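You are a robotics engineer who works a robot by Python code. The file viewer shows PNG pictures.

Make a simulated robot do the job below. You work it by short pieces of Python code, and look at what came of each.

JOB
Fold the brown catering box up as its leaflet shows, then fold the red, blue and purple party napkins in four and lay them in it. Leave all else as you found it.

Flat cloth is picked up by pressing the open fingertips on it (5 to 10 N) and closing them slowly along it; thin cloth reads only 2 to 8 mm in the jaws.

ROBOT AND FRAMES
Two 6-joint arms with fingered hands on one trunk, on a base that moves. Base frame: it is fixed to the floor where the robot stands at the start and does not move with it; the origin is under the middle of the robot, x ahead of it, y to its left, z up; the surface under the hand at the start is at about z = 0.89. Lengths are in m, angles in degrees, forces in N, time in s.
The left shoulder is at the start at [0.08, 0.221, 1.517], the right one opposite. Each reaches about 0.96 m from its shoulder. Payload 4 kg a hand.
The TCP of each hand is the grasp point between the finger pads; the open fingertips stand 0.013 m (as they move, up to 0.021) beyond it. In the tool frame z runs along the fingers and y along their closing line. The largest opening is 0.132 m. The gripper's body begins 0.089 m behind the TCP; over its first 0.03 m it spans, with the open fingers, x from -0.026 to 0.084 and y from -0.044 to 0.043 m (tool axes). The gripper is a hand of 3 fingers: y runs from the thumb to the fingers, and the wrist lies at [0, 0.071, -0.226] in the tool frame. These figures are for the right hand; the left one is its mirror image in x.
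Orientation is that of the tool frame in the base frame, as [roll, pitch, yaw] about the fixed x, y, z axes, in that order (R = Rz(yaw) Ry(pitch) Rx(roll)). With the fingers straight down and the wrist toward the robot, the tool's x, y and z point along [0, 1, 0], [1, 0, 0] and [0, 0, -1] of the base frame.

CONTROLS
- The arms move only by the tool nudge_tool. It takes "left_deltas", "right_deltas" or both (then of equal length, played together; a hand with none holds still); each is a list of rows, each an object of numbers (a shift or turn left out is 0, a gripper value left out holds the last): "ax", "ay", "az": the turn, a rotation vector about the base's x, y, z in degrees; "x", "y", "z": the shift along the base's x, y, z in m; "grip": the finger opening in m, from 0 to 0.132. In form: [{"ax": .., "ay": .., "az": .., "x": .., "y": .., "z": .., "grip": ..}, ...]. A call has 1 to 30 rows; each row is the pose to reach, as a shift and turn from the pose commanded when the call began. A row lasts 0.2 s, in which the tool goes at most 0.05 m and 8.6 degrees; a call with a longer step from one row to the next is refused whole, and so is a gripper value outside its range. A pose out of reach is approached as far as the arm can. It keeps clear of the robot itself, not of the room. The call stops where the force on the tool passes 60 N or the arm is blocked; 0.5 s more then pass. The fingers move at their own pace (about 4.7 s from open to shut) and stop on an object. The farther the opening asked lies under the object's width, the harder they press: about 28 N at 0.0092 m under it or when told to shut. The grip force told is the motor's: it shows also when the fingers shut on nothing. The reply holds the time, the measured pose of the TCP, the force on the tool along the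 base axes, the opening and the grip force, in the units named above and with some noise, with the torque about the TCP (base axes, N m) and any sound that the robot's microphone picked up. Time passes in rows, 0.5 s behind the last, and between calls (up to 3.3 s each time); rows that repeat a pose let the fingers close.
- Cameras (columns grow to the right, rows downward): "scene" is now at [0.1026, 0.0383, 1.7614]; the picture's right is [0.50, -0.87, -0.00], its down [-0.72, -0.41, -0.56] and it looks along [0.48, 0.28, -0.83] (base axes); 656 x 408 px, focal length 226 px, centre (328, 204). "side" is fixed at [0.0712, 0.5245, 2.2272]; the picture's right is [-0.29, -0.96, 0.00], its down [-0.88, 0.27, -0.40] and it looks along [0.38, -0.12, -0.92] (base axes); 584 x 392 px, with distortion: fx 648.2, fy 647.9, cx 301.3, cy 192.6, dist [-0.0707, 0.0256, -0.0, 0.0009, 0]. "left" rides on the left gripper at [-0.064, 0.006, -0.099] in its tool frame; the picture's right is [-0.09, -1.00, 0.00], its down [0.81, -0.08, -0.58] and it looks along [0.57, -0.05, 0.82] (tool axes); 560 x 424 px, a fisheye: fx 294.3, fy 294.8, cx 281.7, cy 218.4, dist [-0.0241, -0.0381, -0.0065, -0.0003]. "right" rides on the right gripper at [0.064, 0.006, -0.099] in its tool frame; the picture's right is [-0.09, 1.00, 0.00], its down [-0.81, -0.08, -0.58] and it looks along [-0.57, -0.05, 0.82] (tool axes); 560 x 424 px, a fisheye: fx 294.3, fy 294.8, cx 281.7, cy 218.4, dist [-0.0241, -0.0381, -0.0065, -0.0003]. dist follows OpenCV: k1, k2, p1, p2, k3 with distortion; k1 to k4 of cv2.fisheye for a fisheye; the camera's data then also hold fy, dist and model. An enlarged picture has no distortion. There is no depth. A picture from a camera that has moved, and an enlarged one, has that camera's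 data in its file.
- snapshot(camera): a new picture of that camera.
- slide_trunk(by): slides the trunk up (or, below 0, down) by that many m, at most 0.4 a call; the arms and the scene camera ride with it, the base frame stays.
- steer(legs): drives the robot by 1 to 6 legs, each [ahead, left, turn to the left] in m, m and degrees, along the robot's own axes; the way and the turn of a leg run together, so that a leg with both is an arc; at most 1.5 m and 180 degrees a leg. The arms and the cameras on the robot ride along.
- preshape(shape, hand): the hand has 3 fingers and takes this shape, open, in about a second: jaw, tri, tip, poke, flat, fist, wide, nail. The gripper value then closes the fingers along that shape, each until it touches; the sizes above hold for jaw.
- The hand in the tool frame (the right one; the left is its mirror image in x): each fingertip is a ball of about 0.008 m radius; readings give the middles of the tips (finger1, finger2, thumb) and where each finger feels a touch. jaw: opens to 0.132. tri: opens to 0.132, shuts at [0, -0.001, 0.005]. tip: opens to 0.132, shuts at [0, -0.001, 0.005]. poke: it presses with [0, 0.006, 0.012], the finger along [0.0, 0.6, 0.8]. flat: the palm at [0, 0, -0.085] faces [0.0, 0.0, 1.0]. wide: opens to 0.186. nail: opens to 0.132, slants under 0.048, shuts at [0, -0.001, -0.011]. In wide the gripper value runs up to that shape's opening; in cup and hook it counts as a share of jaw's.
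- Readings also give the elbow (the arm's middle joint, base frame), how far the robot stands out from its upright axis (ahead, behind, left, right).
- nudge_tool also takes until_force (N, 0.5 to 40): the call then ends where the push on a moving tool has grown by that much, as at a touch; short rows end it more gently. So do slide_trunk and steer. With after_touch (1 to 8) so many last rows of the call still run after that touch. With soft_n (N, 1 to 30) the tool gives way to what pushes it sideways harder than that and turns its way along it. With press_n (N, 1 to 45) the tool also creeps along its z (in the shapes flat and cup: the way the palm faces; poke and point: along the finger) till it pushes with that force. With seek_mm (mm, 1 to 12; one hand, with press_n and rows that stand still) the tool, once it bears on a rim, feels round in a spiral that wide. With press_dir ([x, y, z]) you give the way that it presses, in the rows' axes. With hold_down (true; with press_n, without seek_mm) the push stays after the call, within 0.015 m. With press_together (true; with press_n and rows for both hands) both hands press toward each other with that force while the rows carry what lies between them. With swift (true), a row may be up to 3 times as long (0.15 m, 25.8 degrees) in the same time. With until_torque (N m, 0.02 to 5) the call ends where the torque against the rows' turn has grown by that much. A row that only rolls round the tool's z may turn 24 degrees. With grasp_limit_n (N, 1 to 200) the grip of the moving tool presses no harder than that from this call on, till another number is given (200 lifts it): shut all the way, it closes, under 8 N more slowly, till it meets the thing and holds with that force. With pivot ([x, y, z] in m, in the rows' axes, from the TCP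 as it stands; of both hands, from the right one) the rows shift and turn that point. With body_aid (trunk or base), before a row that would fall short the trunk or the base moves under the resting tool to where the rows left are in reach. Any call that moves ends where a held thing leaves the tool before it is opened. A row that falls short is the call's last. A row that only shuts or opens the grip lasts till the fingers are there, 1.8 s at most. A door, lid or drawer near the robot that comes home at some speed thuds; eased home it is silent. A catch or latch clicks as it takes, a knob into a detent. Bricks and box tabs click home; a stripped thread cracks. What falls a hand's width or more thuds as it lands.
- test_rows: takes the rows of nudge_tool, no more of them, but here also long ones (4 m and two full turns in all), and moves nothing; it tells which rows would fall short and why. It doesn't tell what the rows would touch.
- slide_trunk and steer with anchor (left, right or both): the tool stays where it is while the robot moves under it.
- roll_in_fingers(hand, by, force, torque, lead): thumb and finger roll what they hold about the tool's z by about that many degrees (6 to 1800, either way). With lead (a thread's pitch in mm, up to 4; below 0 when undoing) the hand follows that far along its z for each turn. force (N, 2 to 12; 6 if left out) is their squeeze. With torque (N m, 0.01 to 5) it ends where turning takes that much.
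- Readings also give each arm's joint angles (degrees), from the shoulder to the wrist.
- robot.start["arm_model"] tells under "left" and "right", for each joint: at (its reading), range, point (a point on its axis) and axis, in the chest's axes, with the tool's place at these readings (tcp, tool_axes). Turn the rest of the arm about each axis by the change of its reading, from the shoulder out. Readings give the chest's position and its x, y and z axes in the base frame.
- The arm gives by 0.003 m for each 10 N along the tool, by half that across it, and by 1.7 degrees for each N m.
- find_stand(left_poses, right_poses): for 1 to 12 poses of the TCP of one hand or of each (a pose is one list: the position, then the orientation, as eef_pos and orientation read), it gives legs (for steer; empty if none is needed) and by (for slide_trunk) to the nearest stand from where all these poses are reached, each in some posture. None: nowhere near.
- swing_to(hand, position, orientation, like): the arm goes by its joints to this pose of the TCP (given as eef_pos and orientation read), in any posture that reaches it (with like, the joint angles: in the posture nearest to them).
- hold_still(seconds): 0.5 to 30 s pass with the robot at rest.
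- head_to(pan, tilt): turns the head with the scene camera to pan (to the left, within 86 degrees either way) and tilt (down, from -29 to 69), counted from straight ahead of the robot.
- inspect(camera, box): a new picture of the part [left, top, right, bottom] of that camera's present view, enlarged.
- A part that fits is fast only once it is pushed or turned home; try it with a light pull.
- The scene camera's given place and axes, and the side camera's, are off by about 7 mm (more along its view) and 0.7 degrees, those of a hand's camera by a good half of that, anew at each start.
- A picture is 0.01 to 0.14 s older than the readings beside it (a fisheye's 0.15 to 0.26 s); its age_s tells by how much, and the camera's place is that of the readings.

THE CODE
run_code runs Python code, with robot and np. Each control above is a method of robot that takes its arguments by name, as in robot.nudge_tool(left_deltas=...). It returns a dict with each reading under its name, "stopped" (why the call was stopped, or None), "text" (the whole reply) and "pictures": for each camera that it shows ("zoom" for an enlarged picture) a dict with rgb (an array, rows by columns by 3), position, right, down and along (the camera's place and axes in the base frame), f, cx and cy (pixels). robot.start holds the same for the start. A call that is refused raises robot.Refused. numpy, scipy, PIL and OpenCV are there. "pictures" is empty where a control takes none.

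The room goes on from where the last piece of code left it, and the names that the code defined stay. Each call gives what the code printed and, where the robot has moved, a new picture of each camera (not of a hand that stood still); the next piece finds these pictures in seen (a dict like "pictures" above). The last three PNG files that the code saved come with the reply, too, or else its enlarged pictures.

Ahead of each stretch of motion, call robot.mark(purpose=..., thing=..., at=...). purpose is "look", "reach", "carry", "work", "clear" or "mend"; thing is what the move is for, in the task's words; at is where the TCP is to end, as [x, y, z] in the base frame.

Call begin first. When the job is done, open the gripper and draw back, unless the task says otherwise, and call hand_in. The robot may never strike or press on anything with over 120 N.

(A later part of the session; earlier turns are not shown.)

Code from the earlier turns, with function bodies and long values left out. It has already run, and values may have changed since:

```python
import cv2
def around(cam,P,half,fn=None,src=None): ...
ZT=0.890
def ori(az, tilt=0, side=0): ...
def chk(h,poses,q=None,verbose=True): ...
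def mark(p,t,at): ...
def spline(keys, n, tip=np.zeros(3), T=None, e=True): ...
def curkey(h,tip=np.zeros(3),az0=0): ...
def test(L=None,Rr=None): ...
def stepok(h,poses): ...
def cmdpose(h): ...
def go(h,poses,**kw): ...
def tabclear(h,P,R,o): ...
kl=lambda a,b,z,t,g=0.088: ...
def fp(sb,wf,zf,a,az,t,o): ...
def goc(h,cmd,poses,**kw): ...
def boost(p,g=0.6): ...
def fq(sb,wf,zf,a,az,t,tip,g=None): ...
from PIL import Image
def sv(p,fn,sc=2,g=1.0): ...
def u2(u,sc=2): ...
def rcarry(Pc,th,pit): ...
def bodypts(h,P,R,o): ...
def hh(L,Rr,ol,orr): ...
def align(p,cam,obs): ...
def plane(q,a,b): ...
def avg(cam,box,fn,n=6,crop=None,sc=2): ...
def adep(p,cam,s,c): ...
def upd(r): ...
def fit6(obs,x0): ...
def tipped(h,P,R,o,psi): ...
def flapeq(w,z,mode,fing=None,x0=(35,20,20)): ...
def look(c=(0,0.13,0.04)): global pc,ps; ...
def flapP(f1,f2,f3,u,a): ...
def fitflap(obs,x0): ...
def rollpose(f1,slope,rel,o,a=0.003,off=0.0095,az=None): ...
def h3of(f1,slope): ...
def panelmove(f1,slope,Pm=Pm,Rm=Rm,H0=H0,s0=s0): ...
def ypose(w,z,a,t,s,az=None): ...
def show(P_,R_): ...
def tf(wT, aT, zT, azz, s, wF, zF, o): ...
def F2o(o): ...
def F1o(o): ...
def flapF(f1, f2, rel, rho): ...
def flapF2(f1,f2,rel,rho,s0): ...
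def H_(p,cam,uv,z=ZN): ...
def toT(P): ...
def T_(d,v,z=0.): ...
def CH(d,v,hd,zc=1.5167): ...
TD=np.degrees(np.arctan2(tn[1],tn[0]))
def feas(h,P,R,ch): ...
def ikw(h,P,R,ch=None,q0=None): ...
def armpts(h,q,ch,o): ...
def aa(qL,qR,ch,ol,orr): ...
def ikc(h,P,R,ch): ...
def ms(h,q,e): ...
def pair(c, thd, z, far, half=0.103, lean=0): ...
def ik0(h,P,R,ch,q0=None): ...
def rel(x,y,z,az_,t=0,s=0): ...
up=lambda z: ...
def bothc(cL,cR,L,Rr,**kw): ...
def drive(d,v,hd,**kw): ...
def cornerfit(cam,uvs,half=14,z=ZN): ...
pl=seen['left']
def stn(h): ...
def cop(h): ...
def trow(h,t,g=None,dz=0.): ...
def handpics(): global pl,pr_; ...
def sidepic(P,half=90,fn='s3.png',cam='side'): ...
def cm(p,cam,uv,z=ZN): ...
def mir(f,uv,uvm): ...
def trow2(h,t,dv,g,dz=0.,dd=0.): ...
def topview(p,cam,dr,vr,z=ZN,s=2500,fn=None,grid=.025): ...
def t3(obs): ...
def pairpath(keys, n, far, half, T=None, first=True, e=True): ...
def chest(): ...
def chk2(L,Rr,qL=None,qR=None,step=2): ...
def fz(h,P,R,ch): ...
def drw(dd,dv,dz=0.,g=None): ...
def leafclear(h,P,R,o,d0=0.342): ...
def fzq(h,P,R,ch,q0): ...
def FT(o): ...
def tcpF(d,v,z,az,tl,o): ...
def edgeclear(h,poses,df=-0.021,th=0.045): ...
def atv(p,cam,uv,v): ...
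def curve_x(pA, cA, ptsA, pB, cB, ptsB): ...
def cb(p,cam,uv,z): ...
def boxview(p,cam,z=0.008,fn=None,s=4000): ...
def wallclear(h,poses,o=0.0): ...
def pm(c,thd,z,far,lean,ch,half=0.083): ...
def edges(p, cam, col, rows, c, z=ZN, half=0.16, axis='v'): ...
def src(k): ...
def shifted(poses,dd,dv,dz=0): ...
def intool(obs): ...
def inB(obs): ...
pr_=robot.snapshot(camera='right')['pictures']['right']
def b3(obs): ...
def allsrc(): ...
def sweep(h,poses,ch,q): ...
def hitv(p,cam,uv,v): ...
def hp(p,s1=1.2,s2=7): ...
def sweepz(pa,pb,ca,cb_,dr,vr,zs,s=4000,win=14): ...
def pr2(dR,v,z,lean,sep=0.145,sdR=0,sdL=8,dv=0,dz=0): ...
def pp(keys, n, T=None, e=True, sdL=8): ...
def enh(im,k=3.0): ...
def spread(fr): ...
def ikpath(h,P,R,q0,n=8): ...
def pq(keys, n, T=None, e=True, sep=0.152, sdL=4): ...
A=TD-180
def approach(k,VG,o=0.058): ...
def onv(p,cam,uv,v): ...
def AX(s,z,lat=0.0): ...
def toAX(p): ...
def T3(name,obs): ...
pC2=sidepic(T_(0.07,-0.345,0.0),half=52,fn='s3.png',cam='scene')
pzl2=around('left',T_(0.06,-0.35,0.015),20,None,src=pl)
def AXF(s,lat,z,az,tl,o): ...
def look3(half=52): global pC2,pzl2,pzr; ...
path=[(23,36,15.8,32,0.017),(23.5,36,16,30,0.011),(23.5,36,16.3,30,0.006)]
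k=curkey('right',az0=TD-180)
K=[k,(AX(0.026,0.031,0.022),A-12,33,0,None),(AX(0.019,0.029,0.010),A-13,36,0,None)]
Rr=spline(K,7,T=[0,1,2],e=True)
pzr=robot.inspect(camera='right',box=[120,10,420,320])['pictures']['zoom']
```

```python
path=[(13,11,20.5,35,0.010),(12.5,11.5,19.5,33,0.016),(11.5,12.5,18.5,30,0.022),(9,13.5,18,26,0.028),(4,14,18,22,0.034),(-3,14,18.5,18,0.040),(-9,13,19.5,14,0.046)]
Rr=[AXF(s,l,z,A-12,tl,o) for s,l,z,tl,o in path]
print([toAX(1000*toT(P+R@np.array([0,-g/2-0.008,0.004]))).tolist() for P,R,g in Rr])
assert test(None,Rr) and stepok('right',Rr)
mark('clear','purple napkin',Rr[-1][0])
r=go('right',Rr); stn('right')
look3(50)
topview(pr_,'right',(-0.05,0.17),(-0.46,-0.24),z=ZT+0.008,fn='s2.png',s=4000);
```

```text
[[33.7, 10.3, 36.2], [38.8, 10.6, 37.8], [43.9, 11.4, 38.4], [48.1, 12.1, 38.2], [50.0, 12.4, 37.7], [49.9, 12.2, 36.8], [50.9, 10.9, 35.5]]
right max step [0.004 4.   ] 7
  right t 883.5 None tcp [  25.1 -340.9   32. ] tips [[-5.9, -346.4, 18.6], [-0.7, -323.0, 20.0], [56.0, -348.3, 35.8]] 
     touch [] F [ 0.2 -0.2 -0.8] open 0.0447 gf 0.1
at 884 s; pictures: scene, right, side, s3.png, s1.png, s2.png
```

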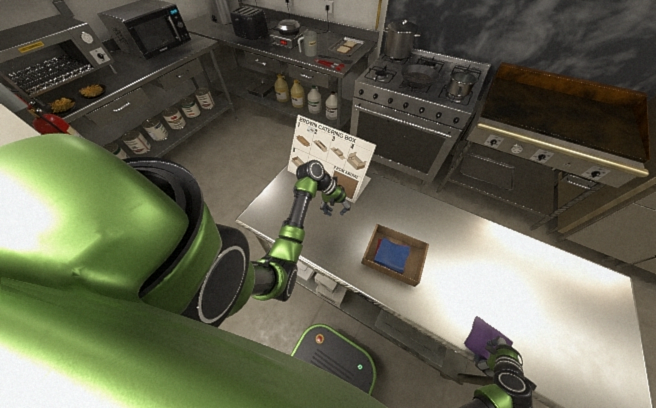

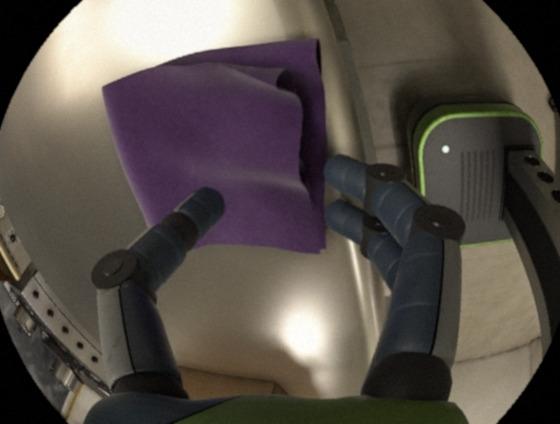

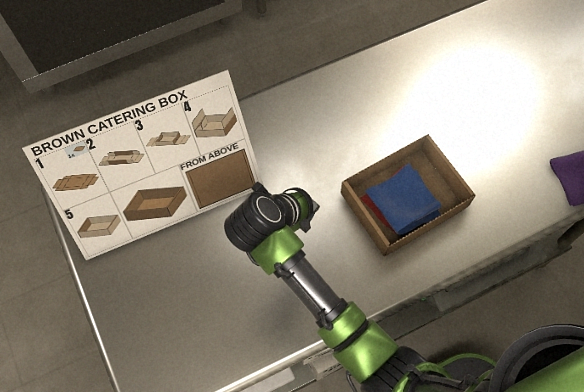

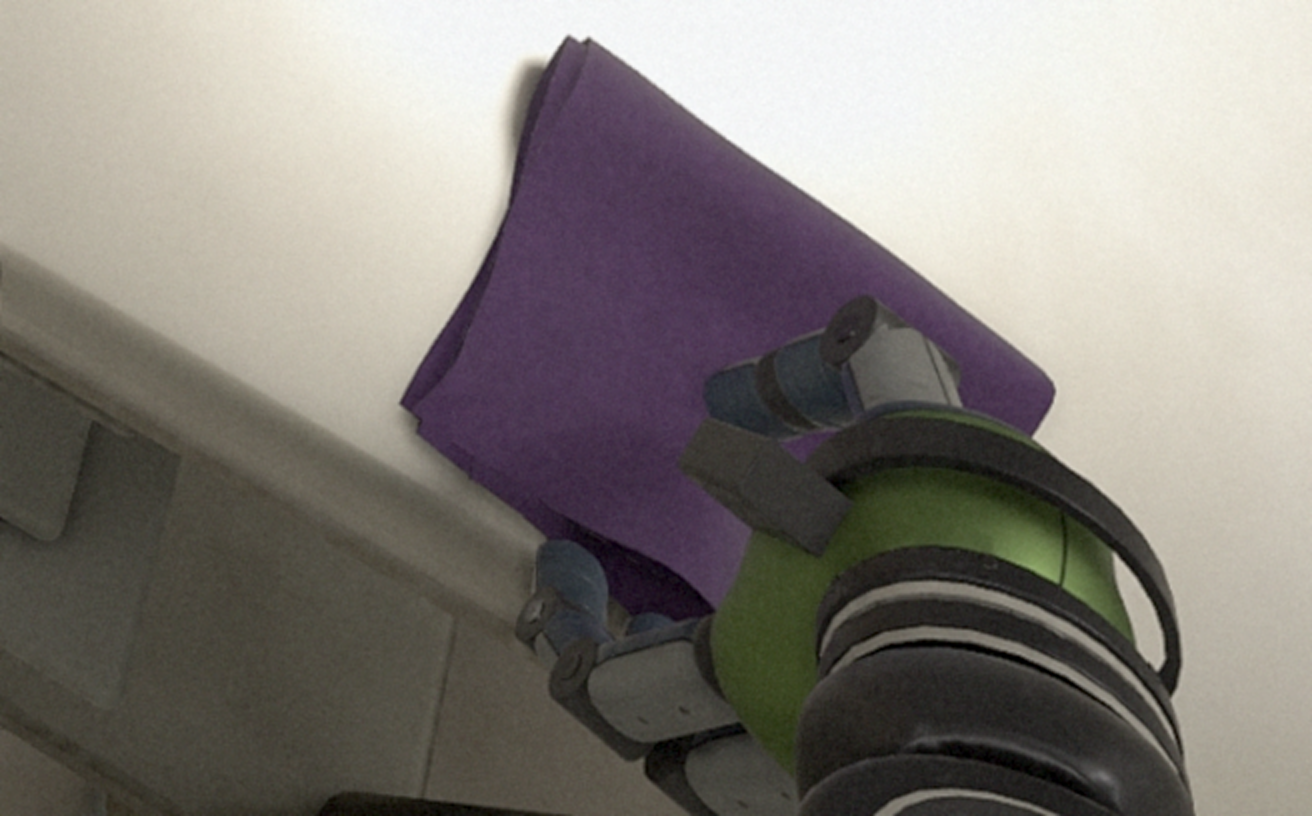

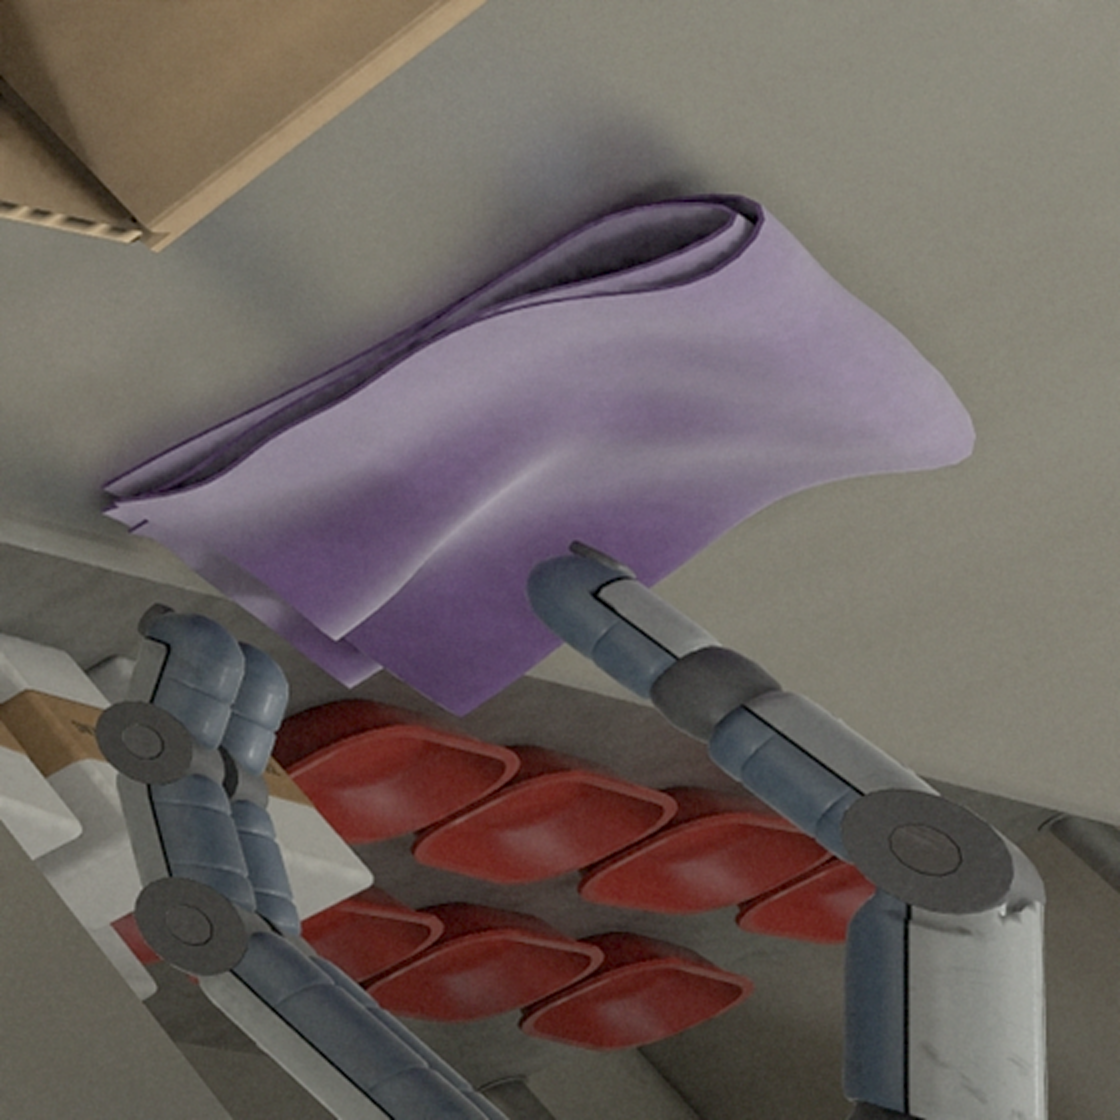

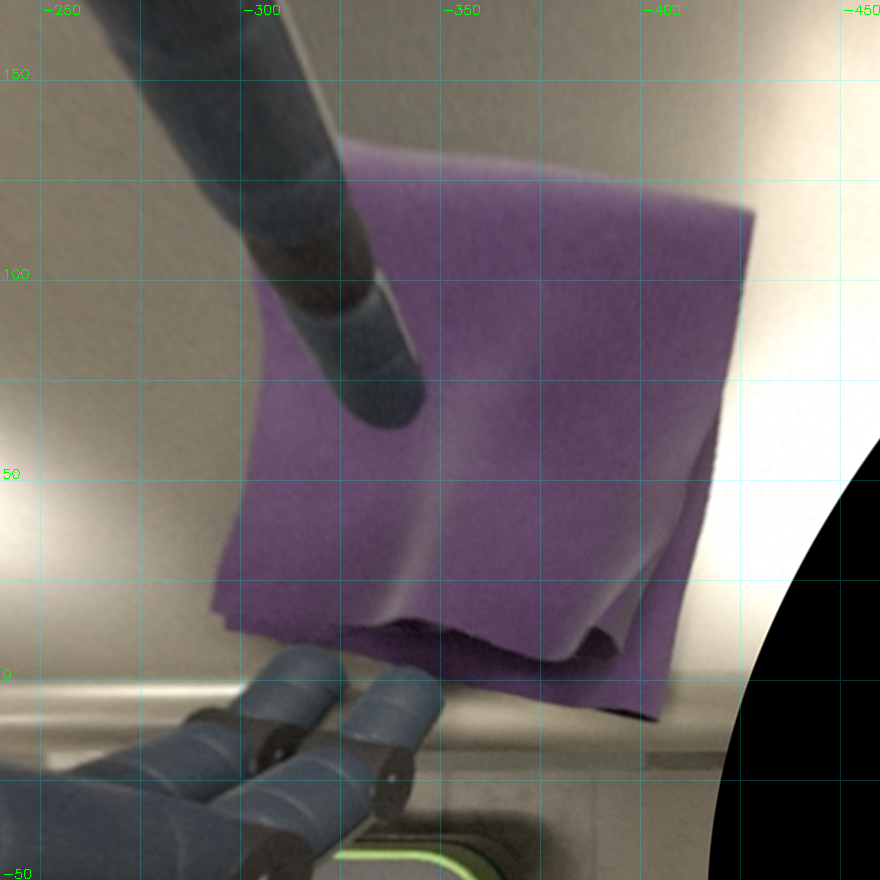

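```python
def THo(o): return np.array([0,-o/2-0.008,0.004])
def thp(d,v,z,az,tl,o):
    R=ori(az,tl); return (T_(d,v,z)-R@THo(o),R,o)
path=[(0.055,-0.349,0.033,A-11,10,0.051),(0.054,-0.349,0.028,A-10,6,0.057),(0.053,-0.349,0.023,A-9,2,0.063),(0.053,-0.349,0.019,A-8,0,0.066),(0.053,-0.349,0.0168,A-8,0,0.066)]
Rr=[thp(*p) for p in path]
print([(1000*toT(P+R@FT(g))).round(0).tolist() for P,R,g in Rr])
Rs=[thp(0.053-x,-0.349,0.0155,A-8+8*x/0.04,0,0.066) for x in (0.01,0.02,0.03,0.04)]
assert test(None,Rr+Rs) and stepok('right',Rr); chk('right',Rr+Rs)
mark('reach','purple napkin',Rr[-1][0])
r=go('right',Rr); stn('right')
look3(50)
```

```text
[[-10.0, -336.0, 20.0], [-17.0, -336.0, 19.0], [-25.0, -337.0, 19.0], [-28.0, -338.0, 18.0], [-28.0, -338.0, 16.0]]
right max step [0.005 4.563] 5
right bad [] min margin 32.5 end [ 47. -17. 101.  33. -59. 122.]
  right t 885.1 None tcp [  12.  -343.3   20.8] tips [[-31.0, -349.1, 14.7], [-27.4, -325.9, 16.0], [53.9, -349.3, 16.9]] 
     touch [] F [0.  0.2 0. ] open 0.0658 gf 0.0
at 885 s; pictures: scene, right, side, s2.png, s3.png, s1.png
```

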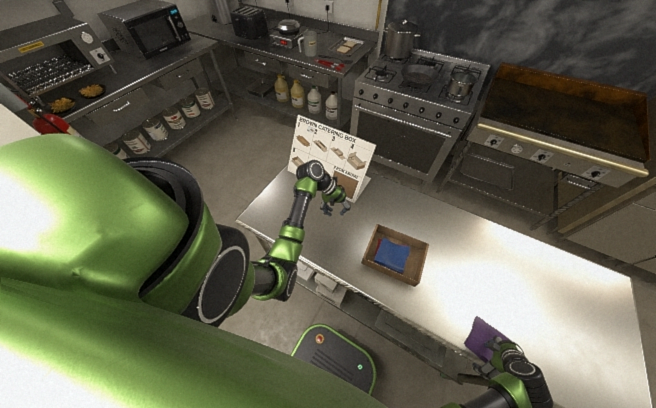

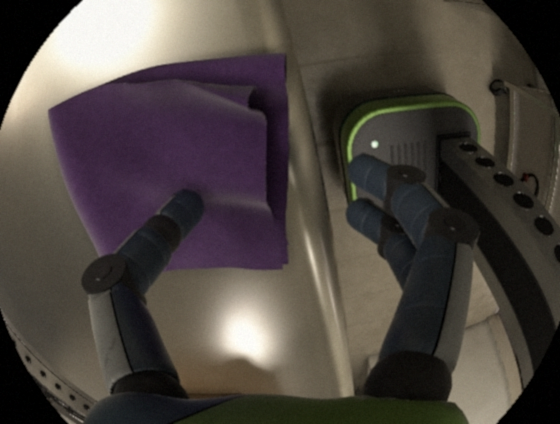

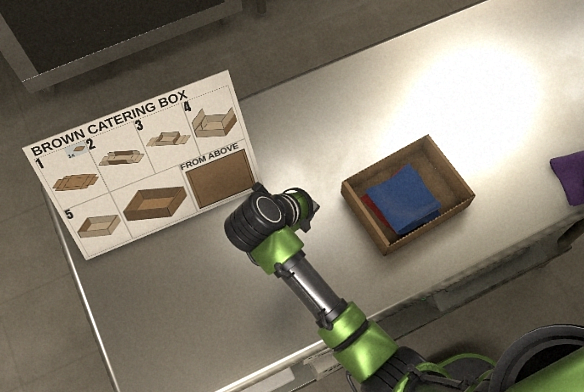

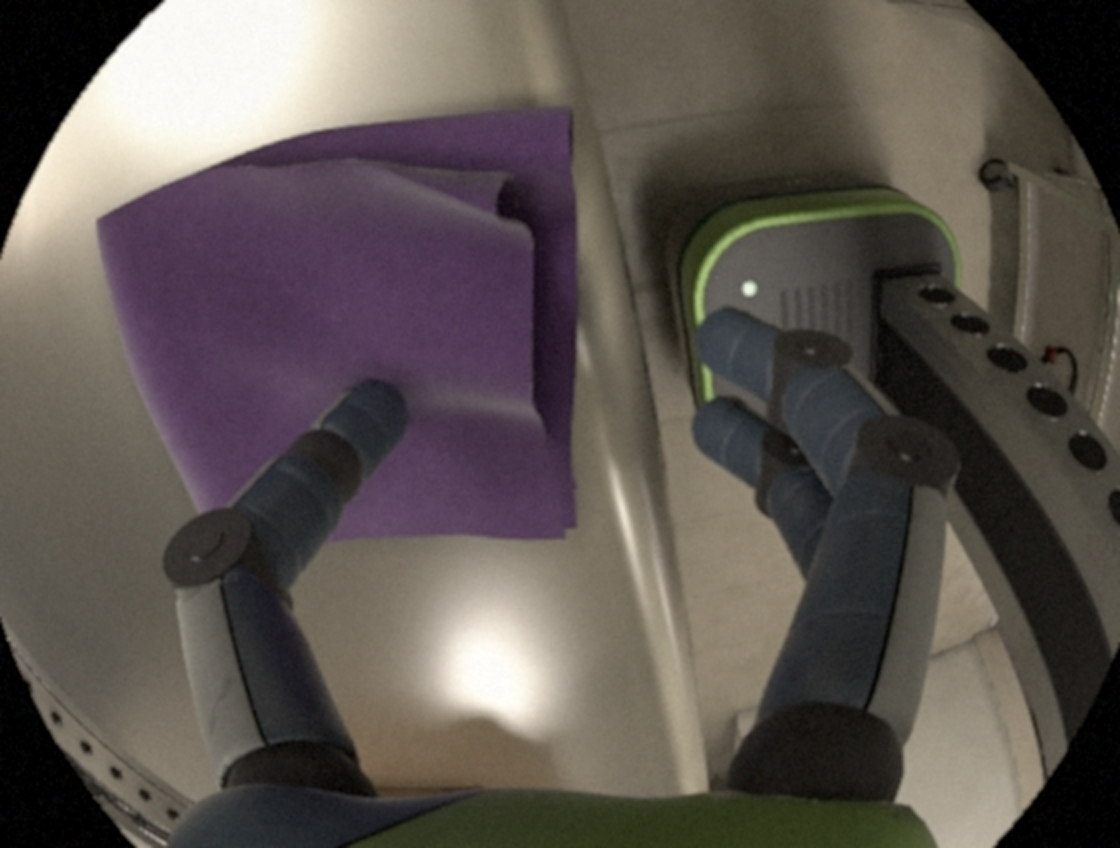

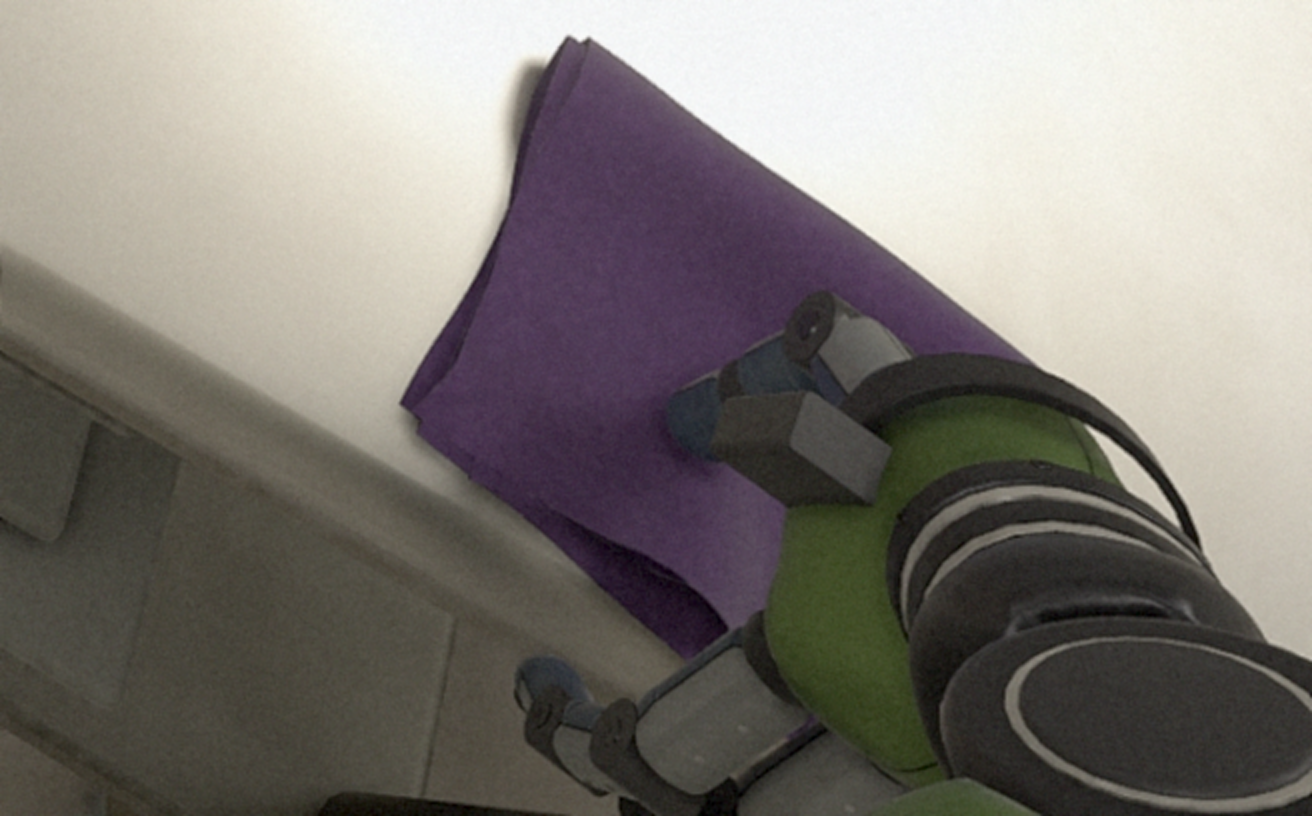

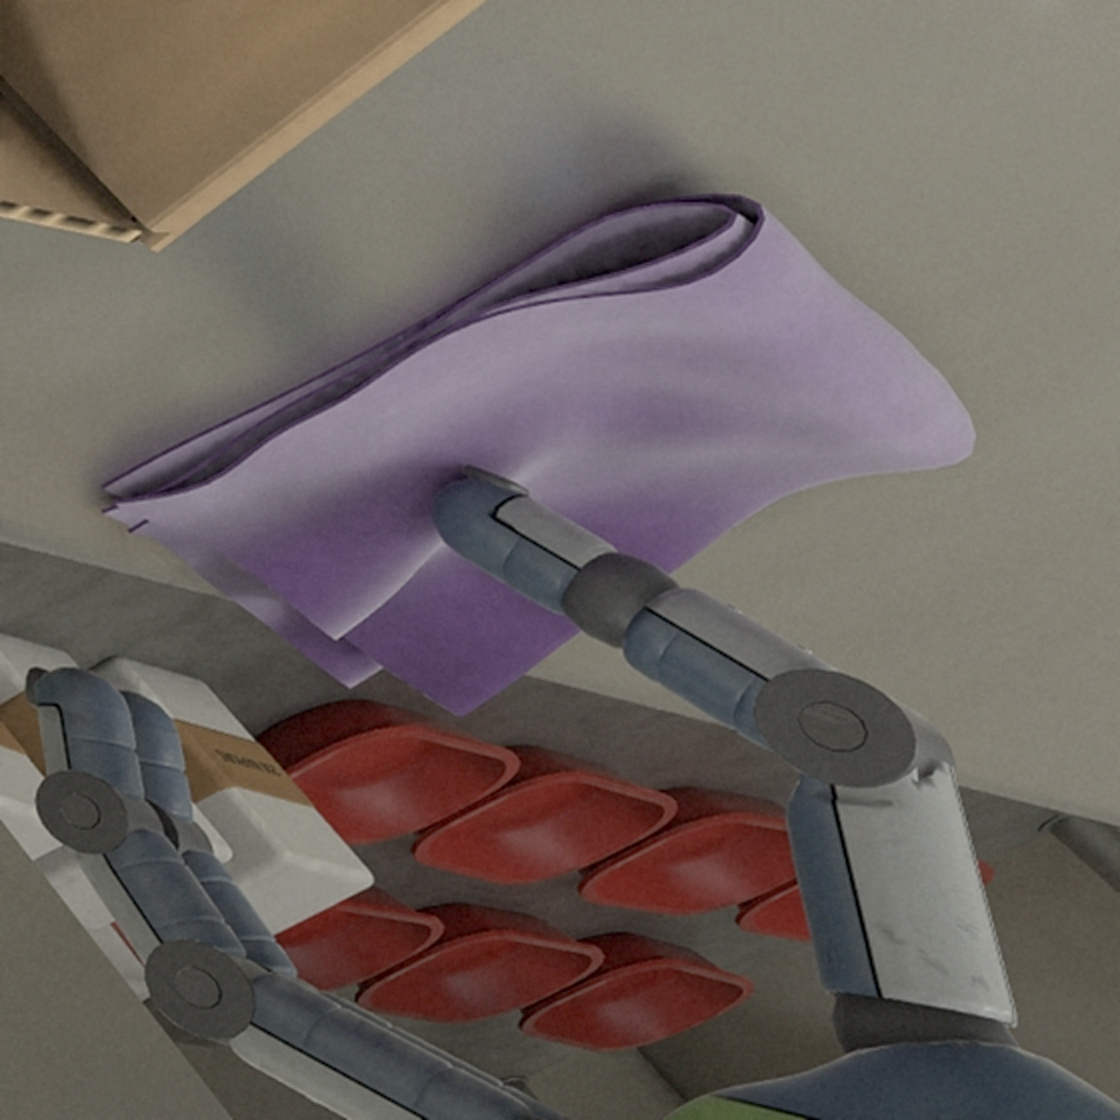

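```python
xs=(0,0,0,0.002,0.006,0.011,0.017,0.023,0.029,0.034,0.037)
Rs=[thp(0.053-x,-0.349,0.0168,A-8+9*x/0.037,0,0.066) for x in xs]
Rs=[(P,R,None) for P,R,g in Rs]
mark('work','purple napkin',Rs[-1][0])
r=go('right',Rs,press_n=2.5); stn('right')
def look4(half=46):
    global pC2,pzl2
    handpics()
    pC2=sidepic(T_(0.015,-0.35,0.0),half=half,fn='s3.png',cam='scene')
    pzl2=around('left',T_(0.015,-0.35,0.005),22,None,src=pl)
    Image.fromarray(cv2.resize(boost(pzl2,0.7),None,fx=2,fy=2,interpolation=cv2.INTER_CUBIC)).save('s1.png')
look4()
topview(pr_,'right',(-0.09,0.13),(-0.46,-0.24),z=ZT+0.004,fn='s2.png',s=4000);
```

```text
right t 887.8 None tcp [ -24.5 -349.8   14.1] tips [[-65.9, -362.1, 7.4], [-66.0, -338.6, 8.6], [17.9, -349.2, 10.8]] 
     touch [] F [1.1 0.2 2.1] open 0.0661 gf 0.0
at 888 s; pictures: scene, right, side, s3.png, s1.png, s2.png
```

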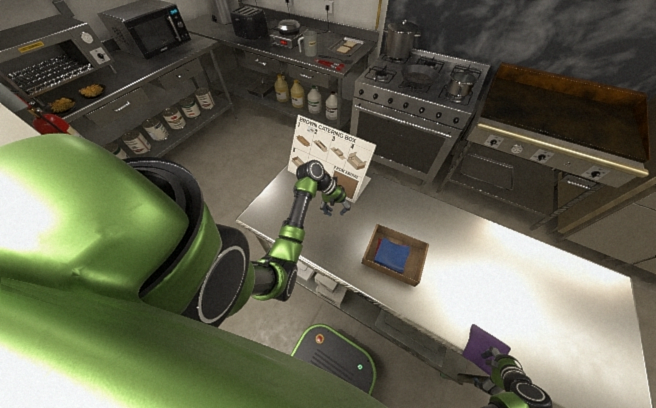

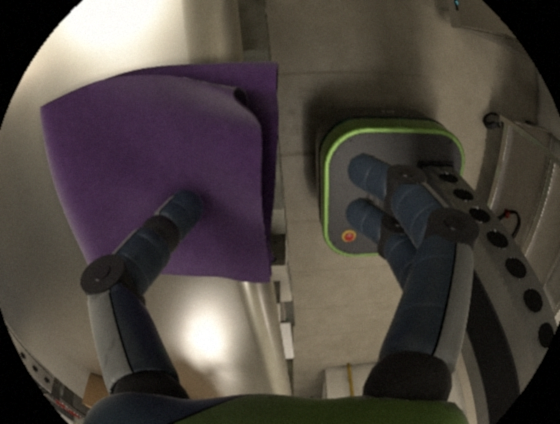

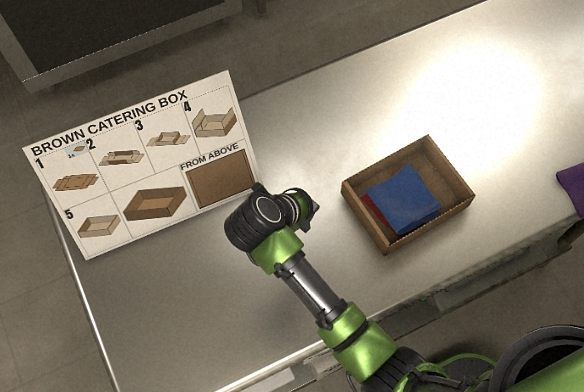

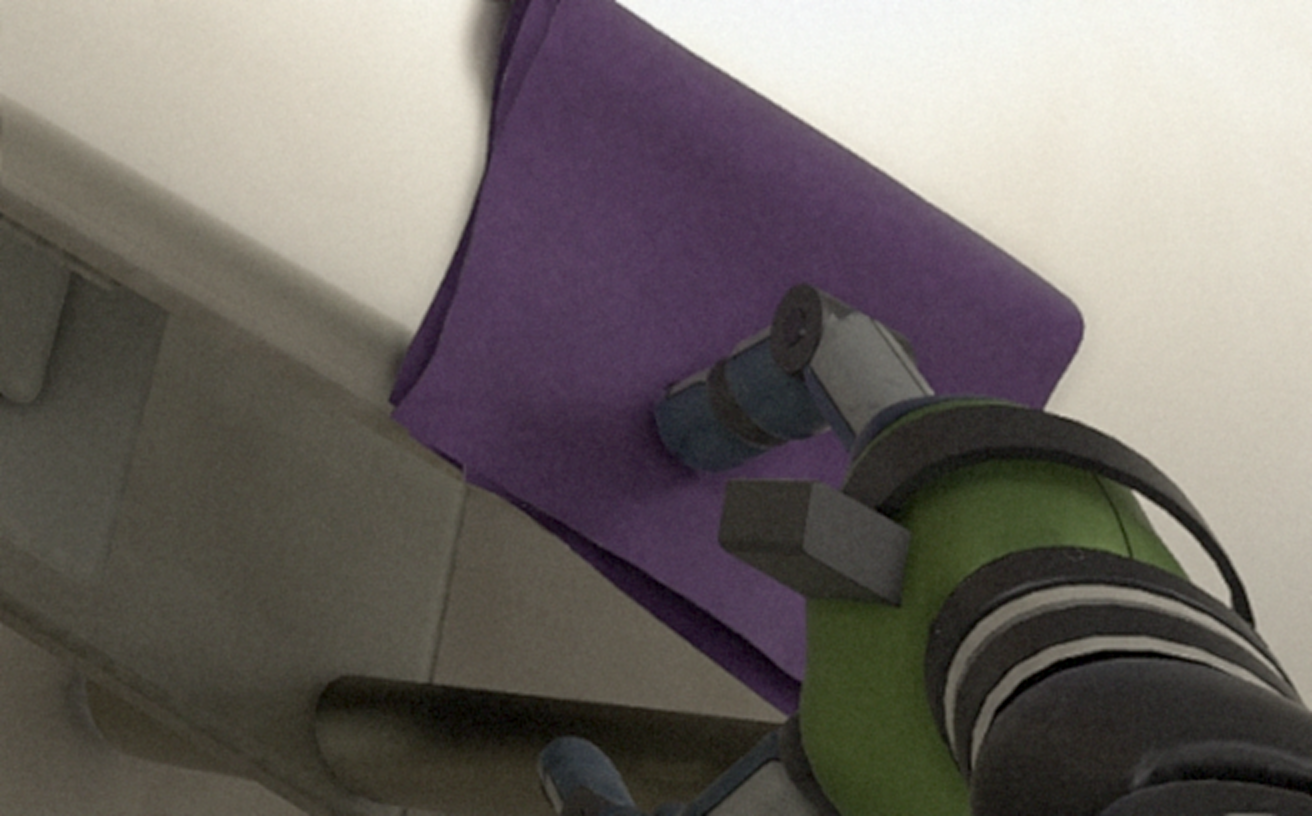

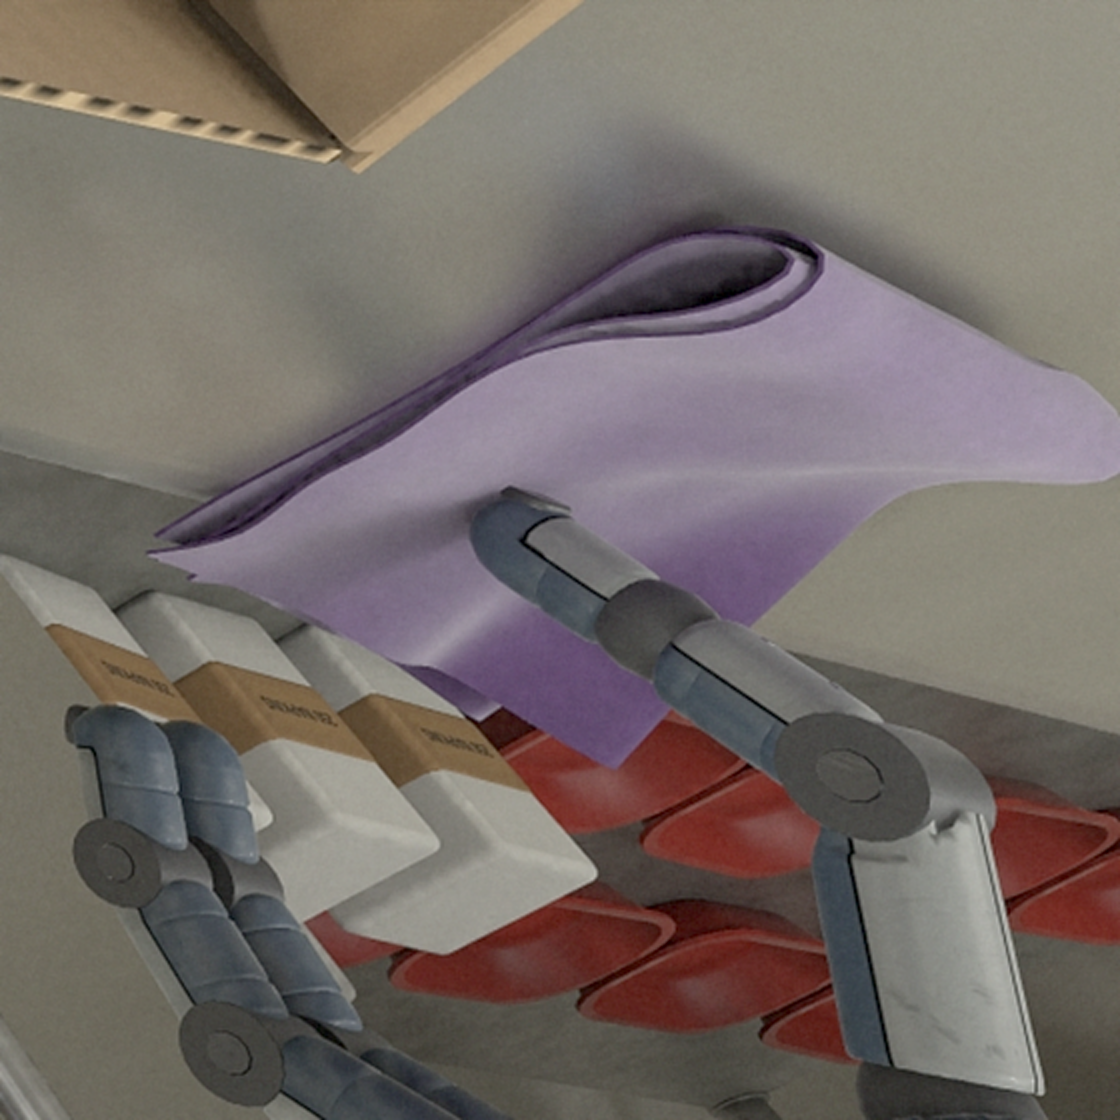

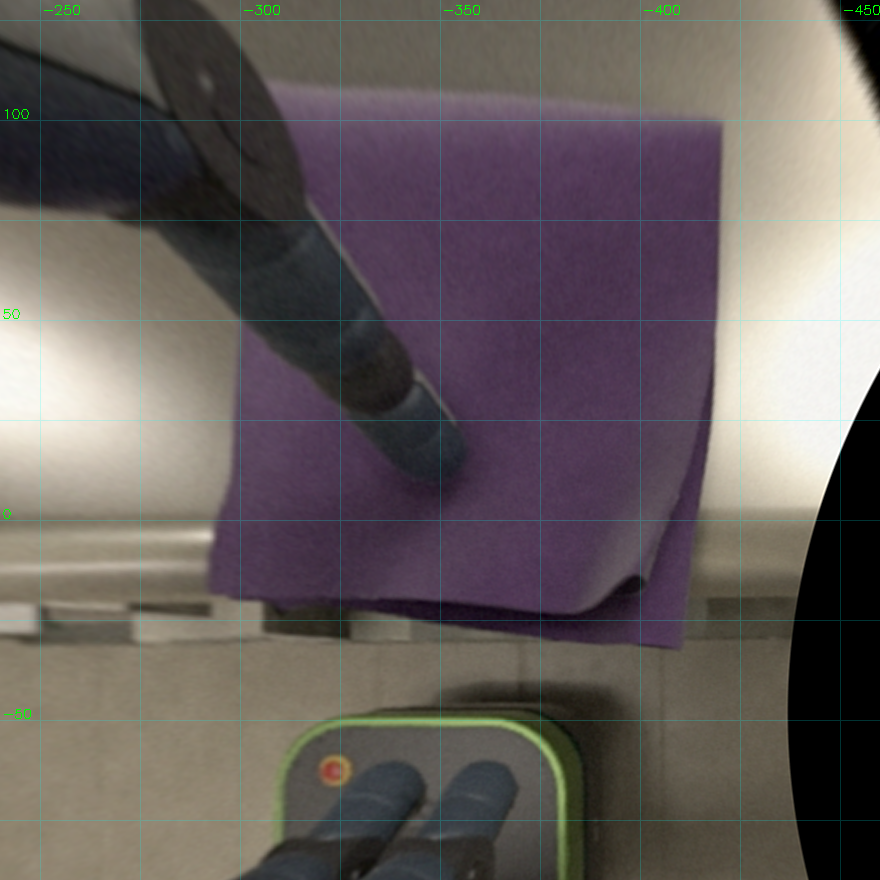

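```python
r=upd(robot.nudge_tool(right_deltas=[drw(-0.003,0),drw(-0.007,0),drw(-0.010,0)],press_n=2.5)); stn('right')
VG=-0.352; A2=A-2
k=curkey('right',az0=TD-180)
K=[k,(k[0]+up(0.013),A+1,3,0,0.062),(tcpF(-0.078,VG+0.001,0.006,A,28,0.058),A,28,0,0.058),(tcpF(-0.072,VG,-0.012,A2,47,0.058),A2,47,0,0.058),(tcpF(-0.057,VG,-0.028,A2,55,0.058),A2,55,0,0.058)]
Rr=spline(K,13,T=[0,2,6.5,10.2,13],e=False)
print([(1000*toT(P+R@np.array([0,-(g or 0.064)/2-0.008,0.004]))).round(0).tolist() for P,R,g in Rr])
ok=test(None,Rr) and stepok('right',Rr); chk('right',Rr); print(ok)
look4()
topview(pr_,'right',(-0.09,0.13),(-0.46,-0.24),z=ZT+0.004,fn='s2.png',s=4000);
```

```text
right t 889.0 None tcp [ -34.2 -350.    14.1] tips [[-75.7, -362.4, 7.4], [-75.8, -338.9, 8.6], [8.2, -349.5, 10.8]] 
     touch [] F [ 1.4 -0.3  4. ] open 0.0661 gf 0.2
[[5.0, -349.0, 20.0], [5.0, -349.0, 25.0], [1.0, -349.0, 27.0], [-2.0, -350.0, 31.0], [-7.0, -350.0, 36.0], [-12.0, -351.0, 40.0], [-14.0, -351.0, 43.0], [-17.0, -352.0, 44.0], [-20.0, -353.0, 44.0], [-22.0, -354.0, 43.0], [-22.0, -354.0, 41.0], [-20.0, -354.0, 38.0], [-15.0, -353.0, 33.0]]
right max step [0.009 6.678] 13
right bad [] min margin 19.3 end [ 87. -15.  66.  97. -89.  52.]
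True
at 889 s; pictures: scene, right, side, s3.png, s1.png, s2.png
```

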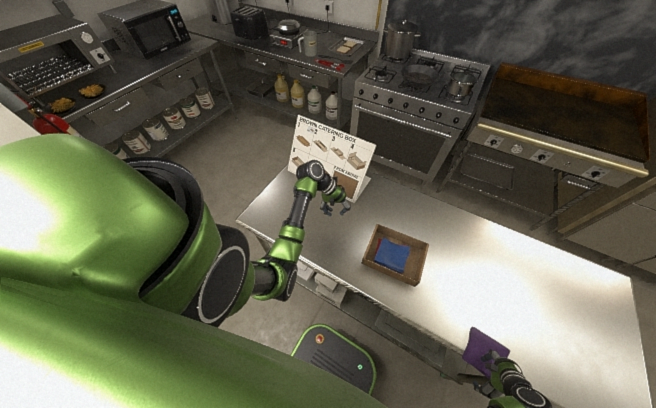

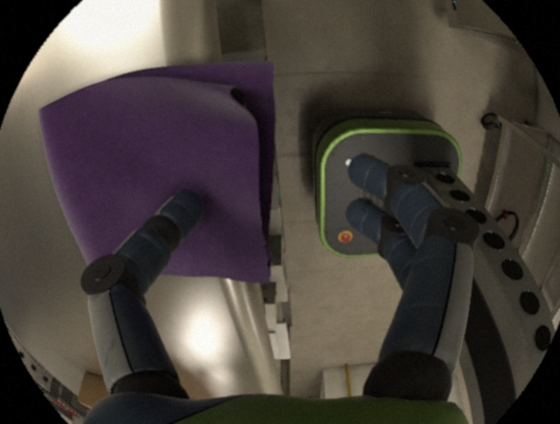

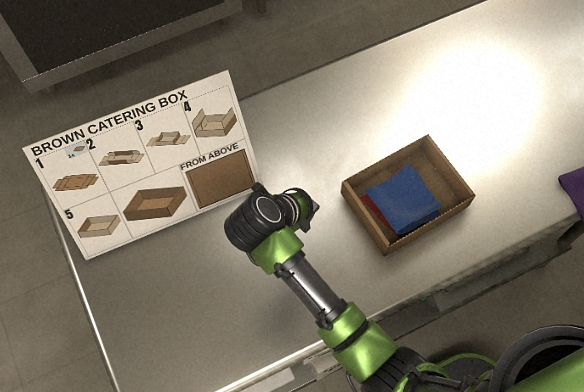

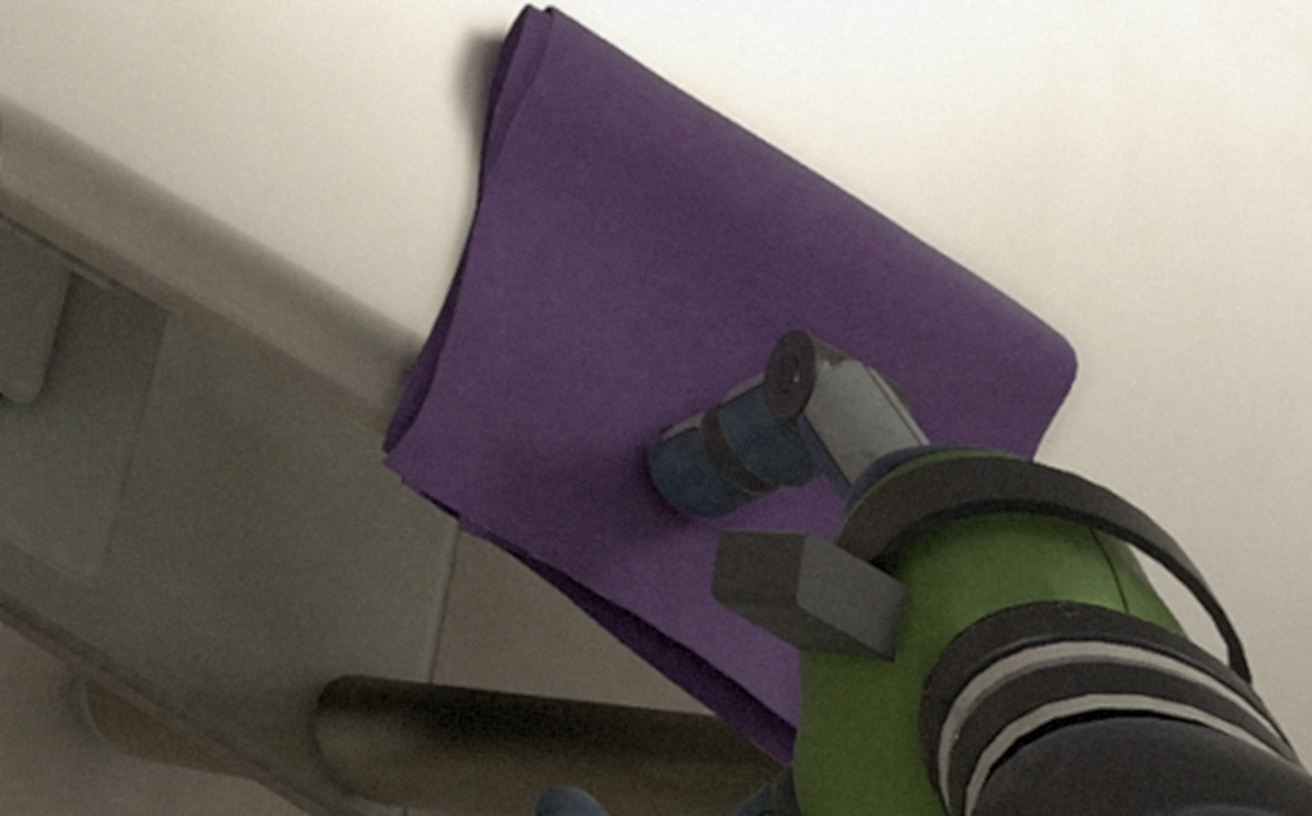

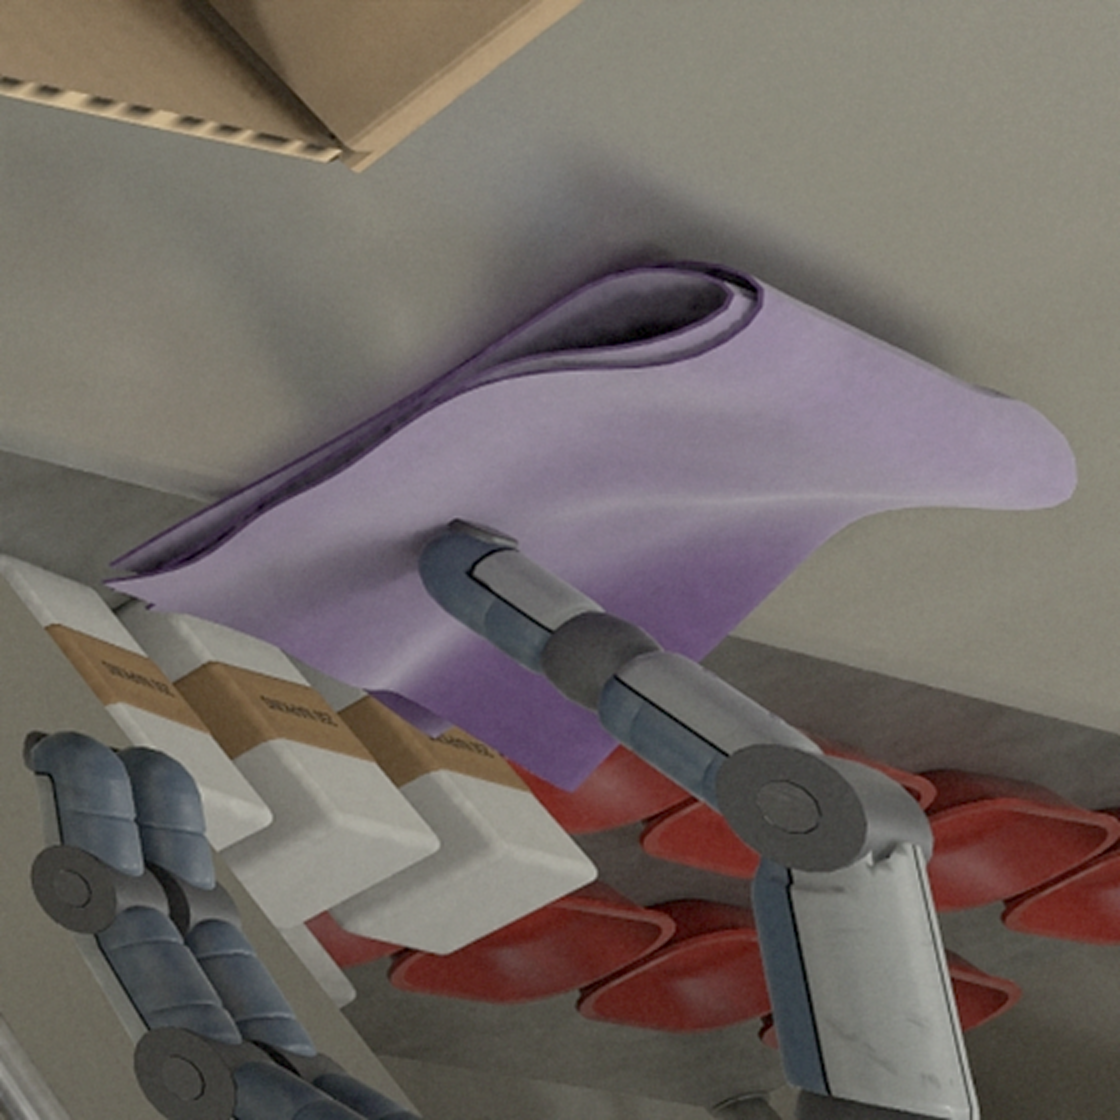

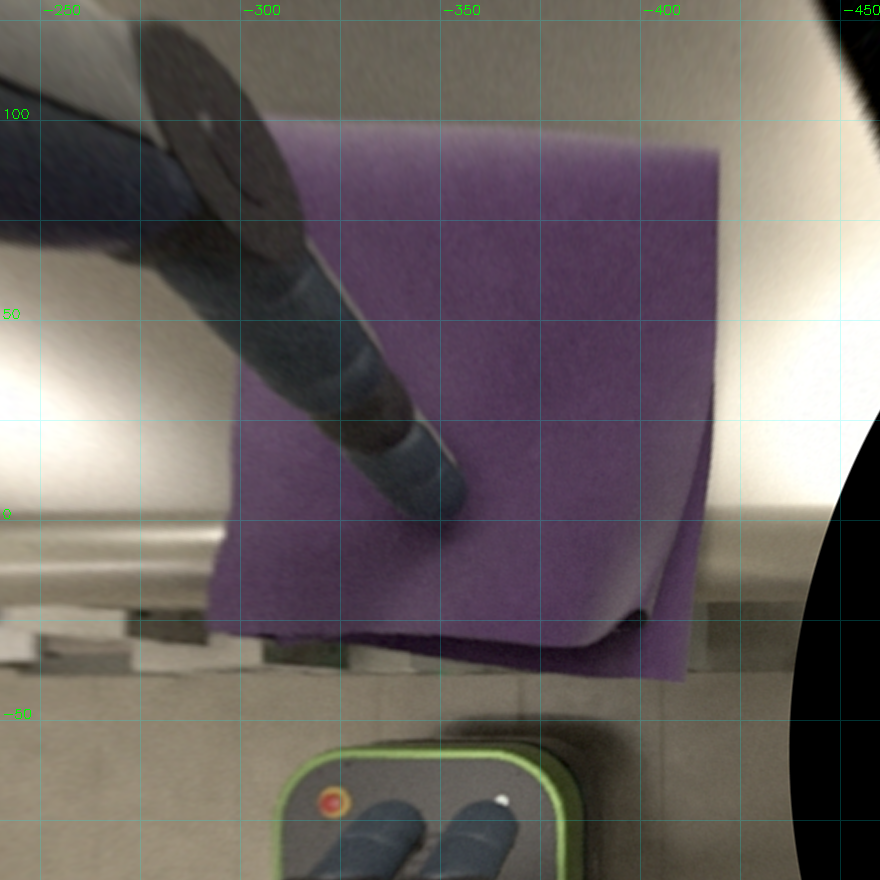

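```python
r=upd(robot.nudge_tool(right_deltas=[drw(-0.003,0),drw(-0.007,0)],press_n=2.5)); stn('right')
VG=-0.352; A2=A-2
k=curkey('right',az0=TD-180)
K=[k,(k[0]+up(0.014),A+1,3,0,0.062),(tcpF(-0.082,VG+0.001,0.007,A,28,0.058),A,28,0,0.058),(tcpF(-0.075,VG,-0.012,A2,47,0.058),A2,47,0,0.058),(tcpF(-0.058,VG,-0.028,A2,55,0.058),A2,55,0,0.058)]
Rr=spline(K,13,T=[0,2,6.5,10.2,13],e=False)
ok=test(None,Rr) and stepok('right',Rr); chk('right',Rr)
if ok:
    mark('reach','purple napkin',Rr[-1][0])
    r=go('right',Rr); stn('right')
look4(40)
pzr=robot.inspect(camera='right',box=[190,40,400,300])['pictures']['zoom']
Image.fromarray(cv2.resize(boost(pzr,0.6),None,fx=2,fy=2,interpolation=cv2.INTER_CUBIC)).save('s2.png')
```

```text
right t 890.2 None tcp [ -41.6 -349.4   14. ] tips [[-83.1, -361.8, 7.4], [-83.2, -338.3, 8.5], [0.8, -348.8, 10.6]] 
     touch [] F [ 1.1 -0.1  1.8] open 0.065 gf 0.1
right max step [0.009 6.66 ] 13
right bad [] min margin 18.6 end [ 87. -15.  67.  97. -89.  52.]
  right t 893.2 None tcp [ -41.8 -353.7    5.1] tips [[-60.1, -365.1, -27.7], [-58.2, -341.2, -27.4], [-16.3, -354.4, 33.7]] 
     touch [] F [-0.9 -0.4 -0.8] open 0.0577 gf 0.1
at 893 s; pictures: scene, right, side, s3.png, s1.png, s2.png
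```

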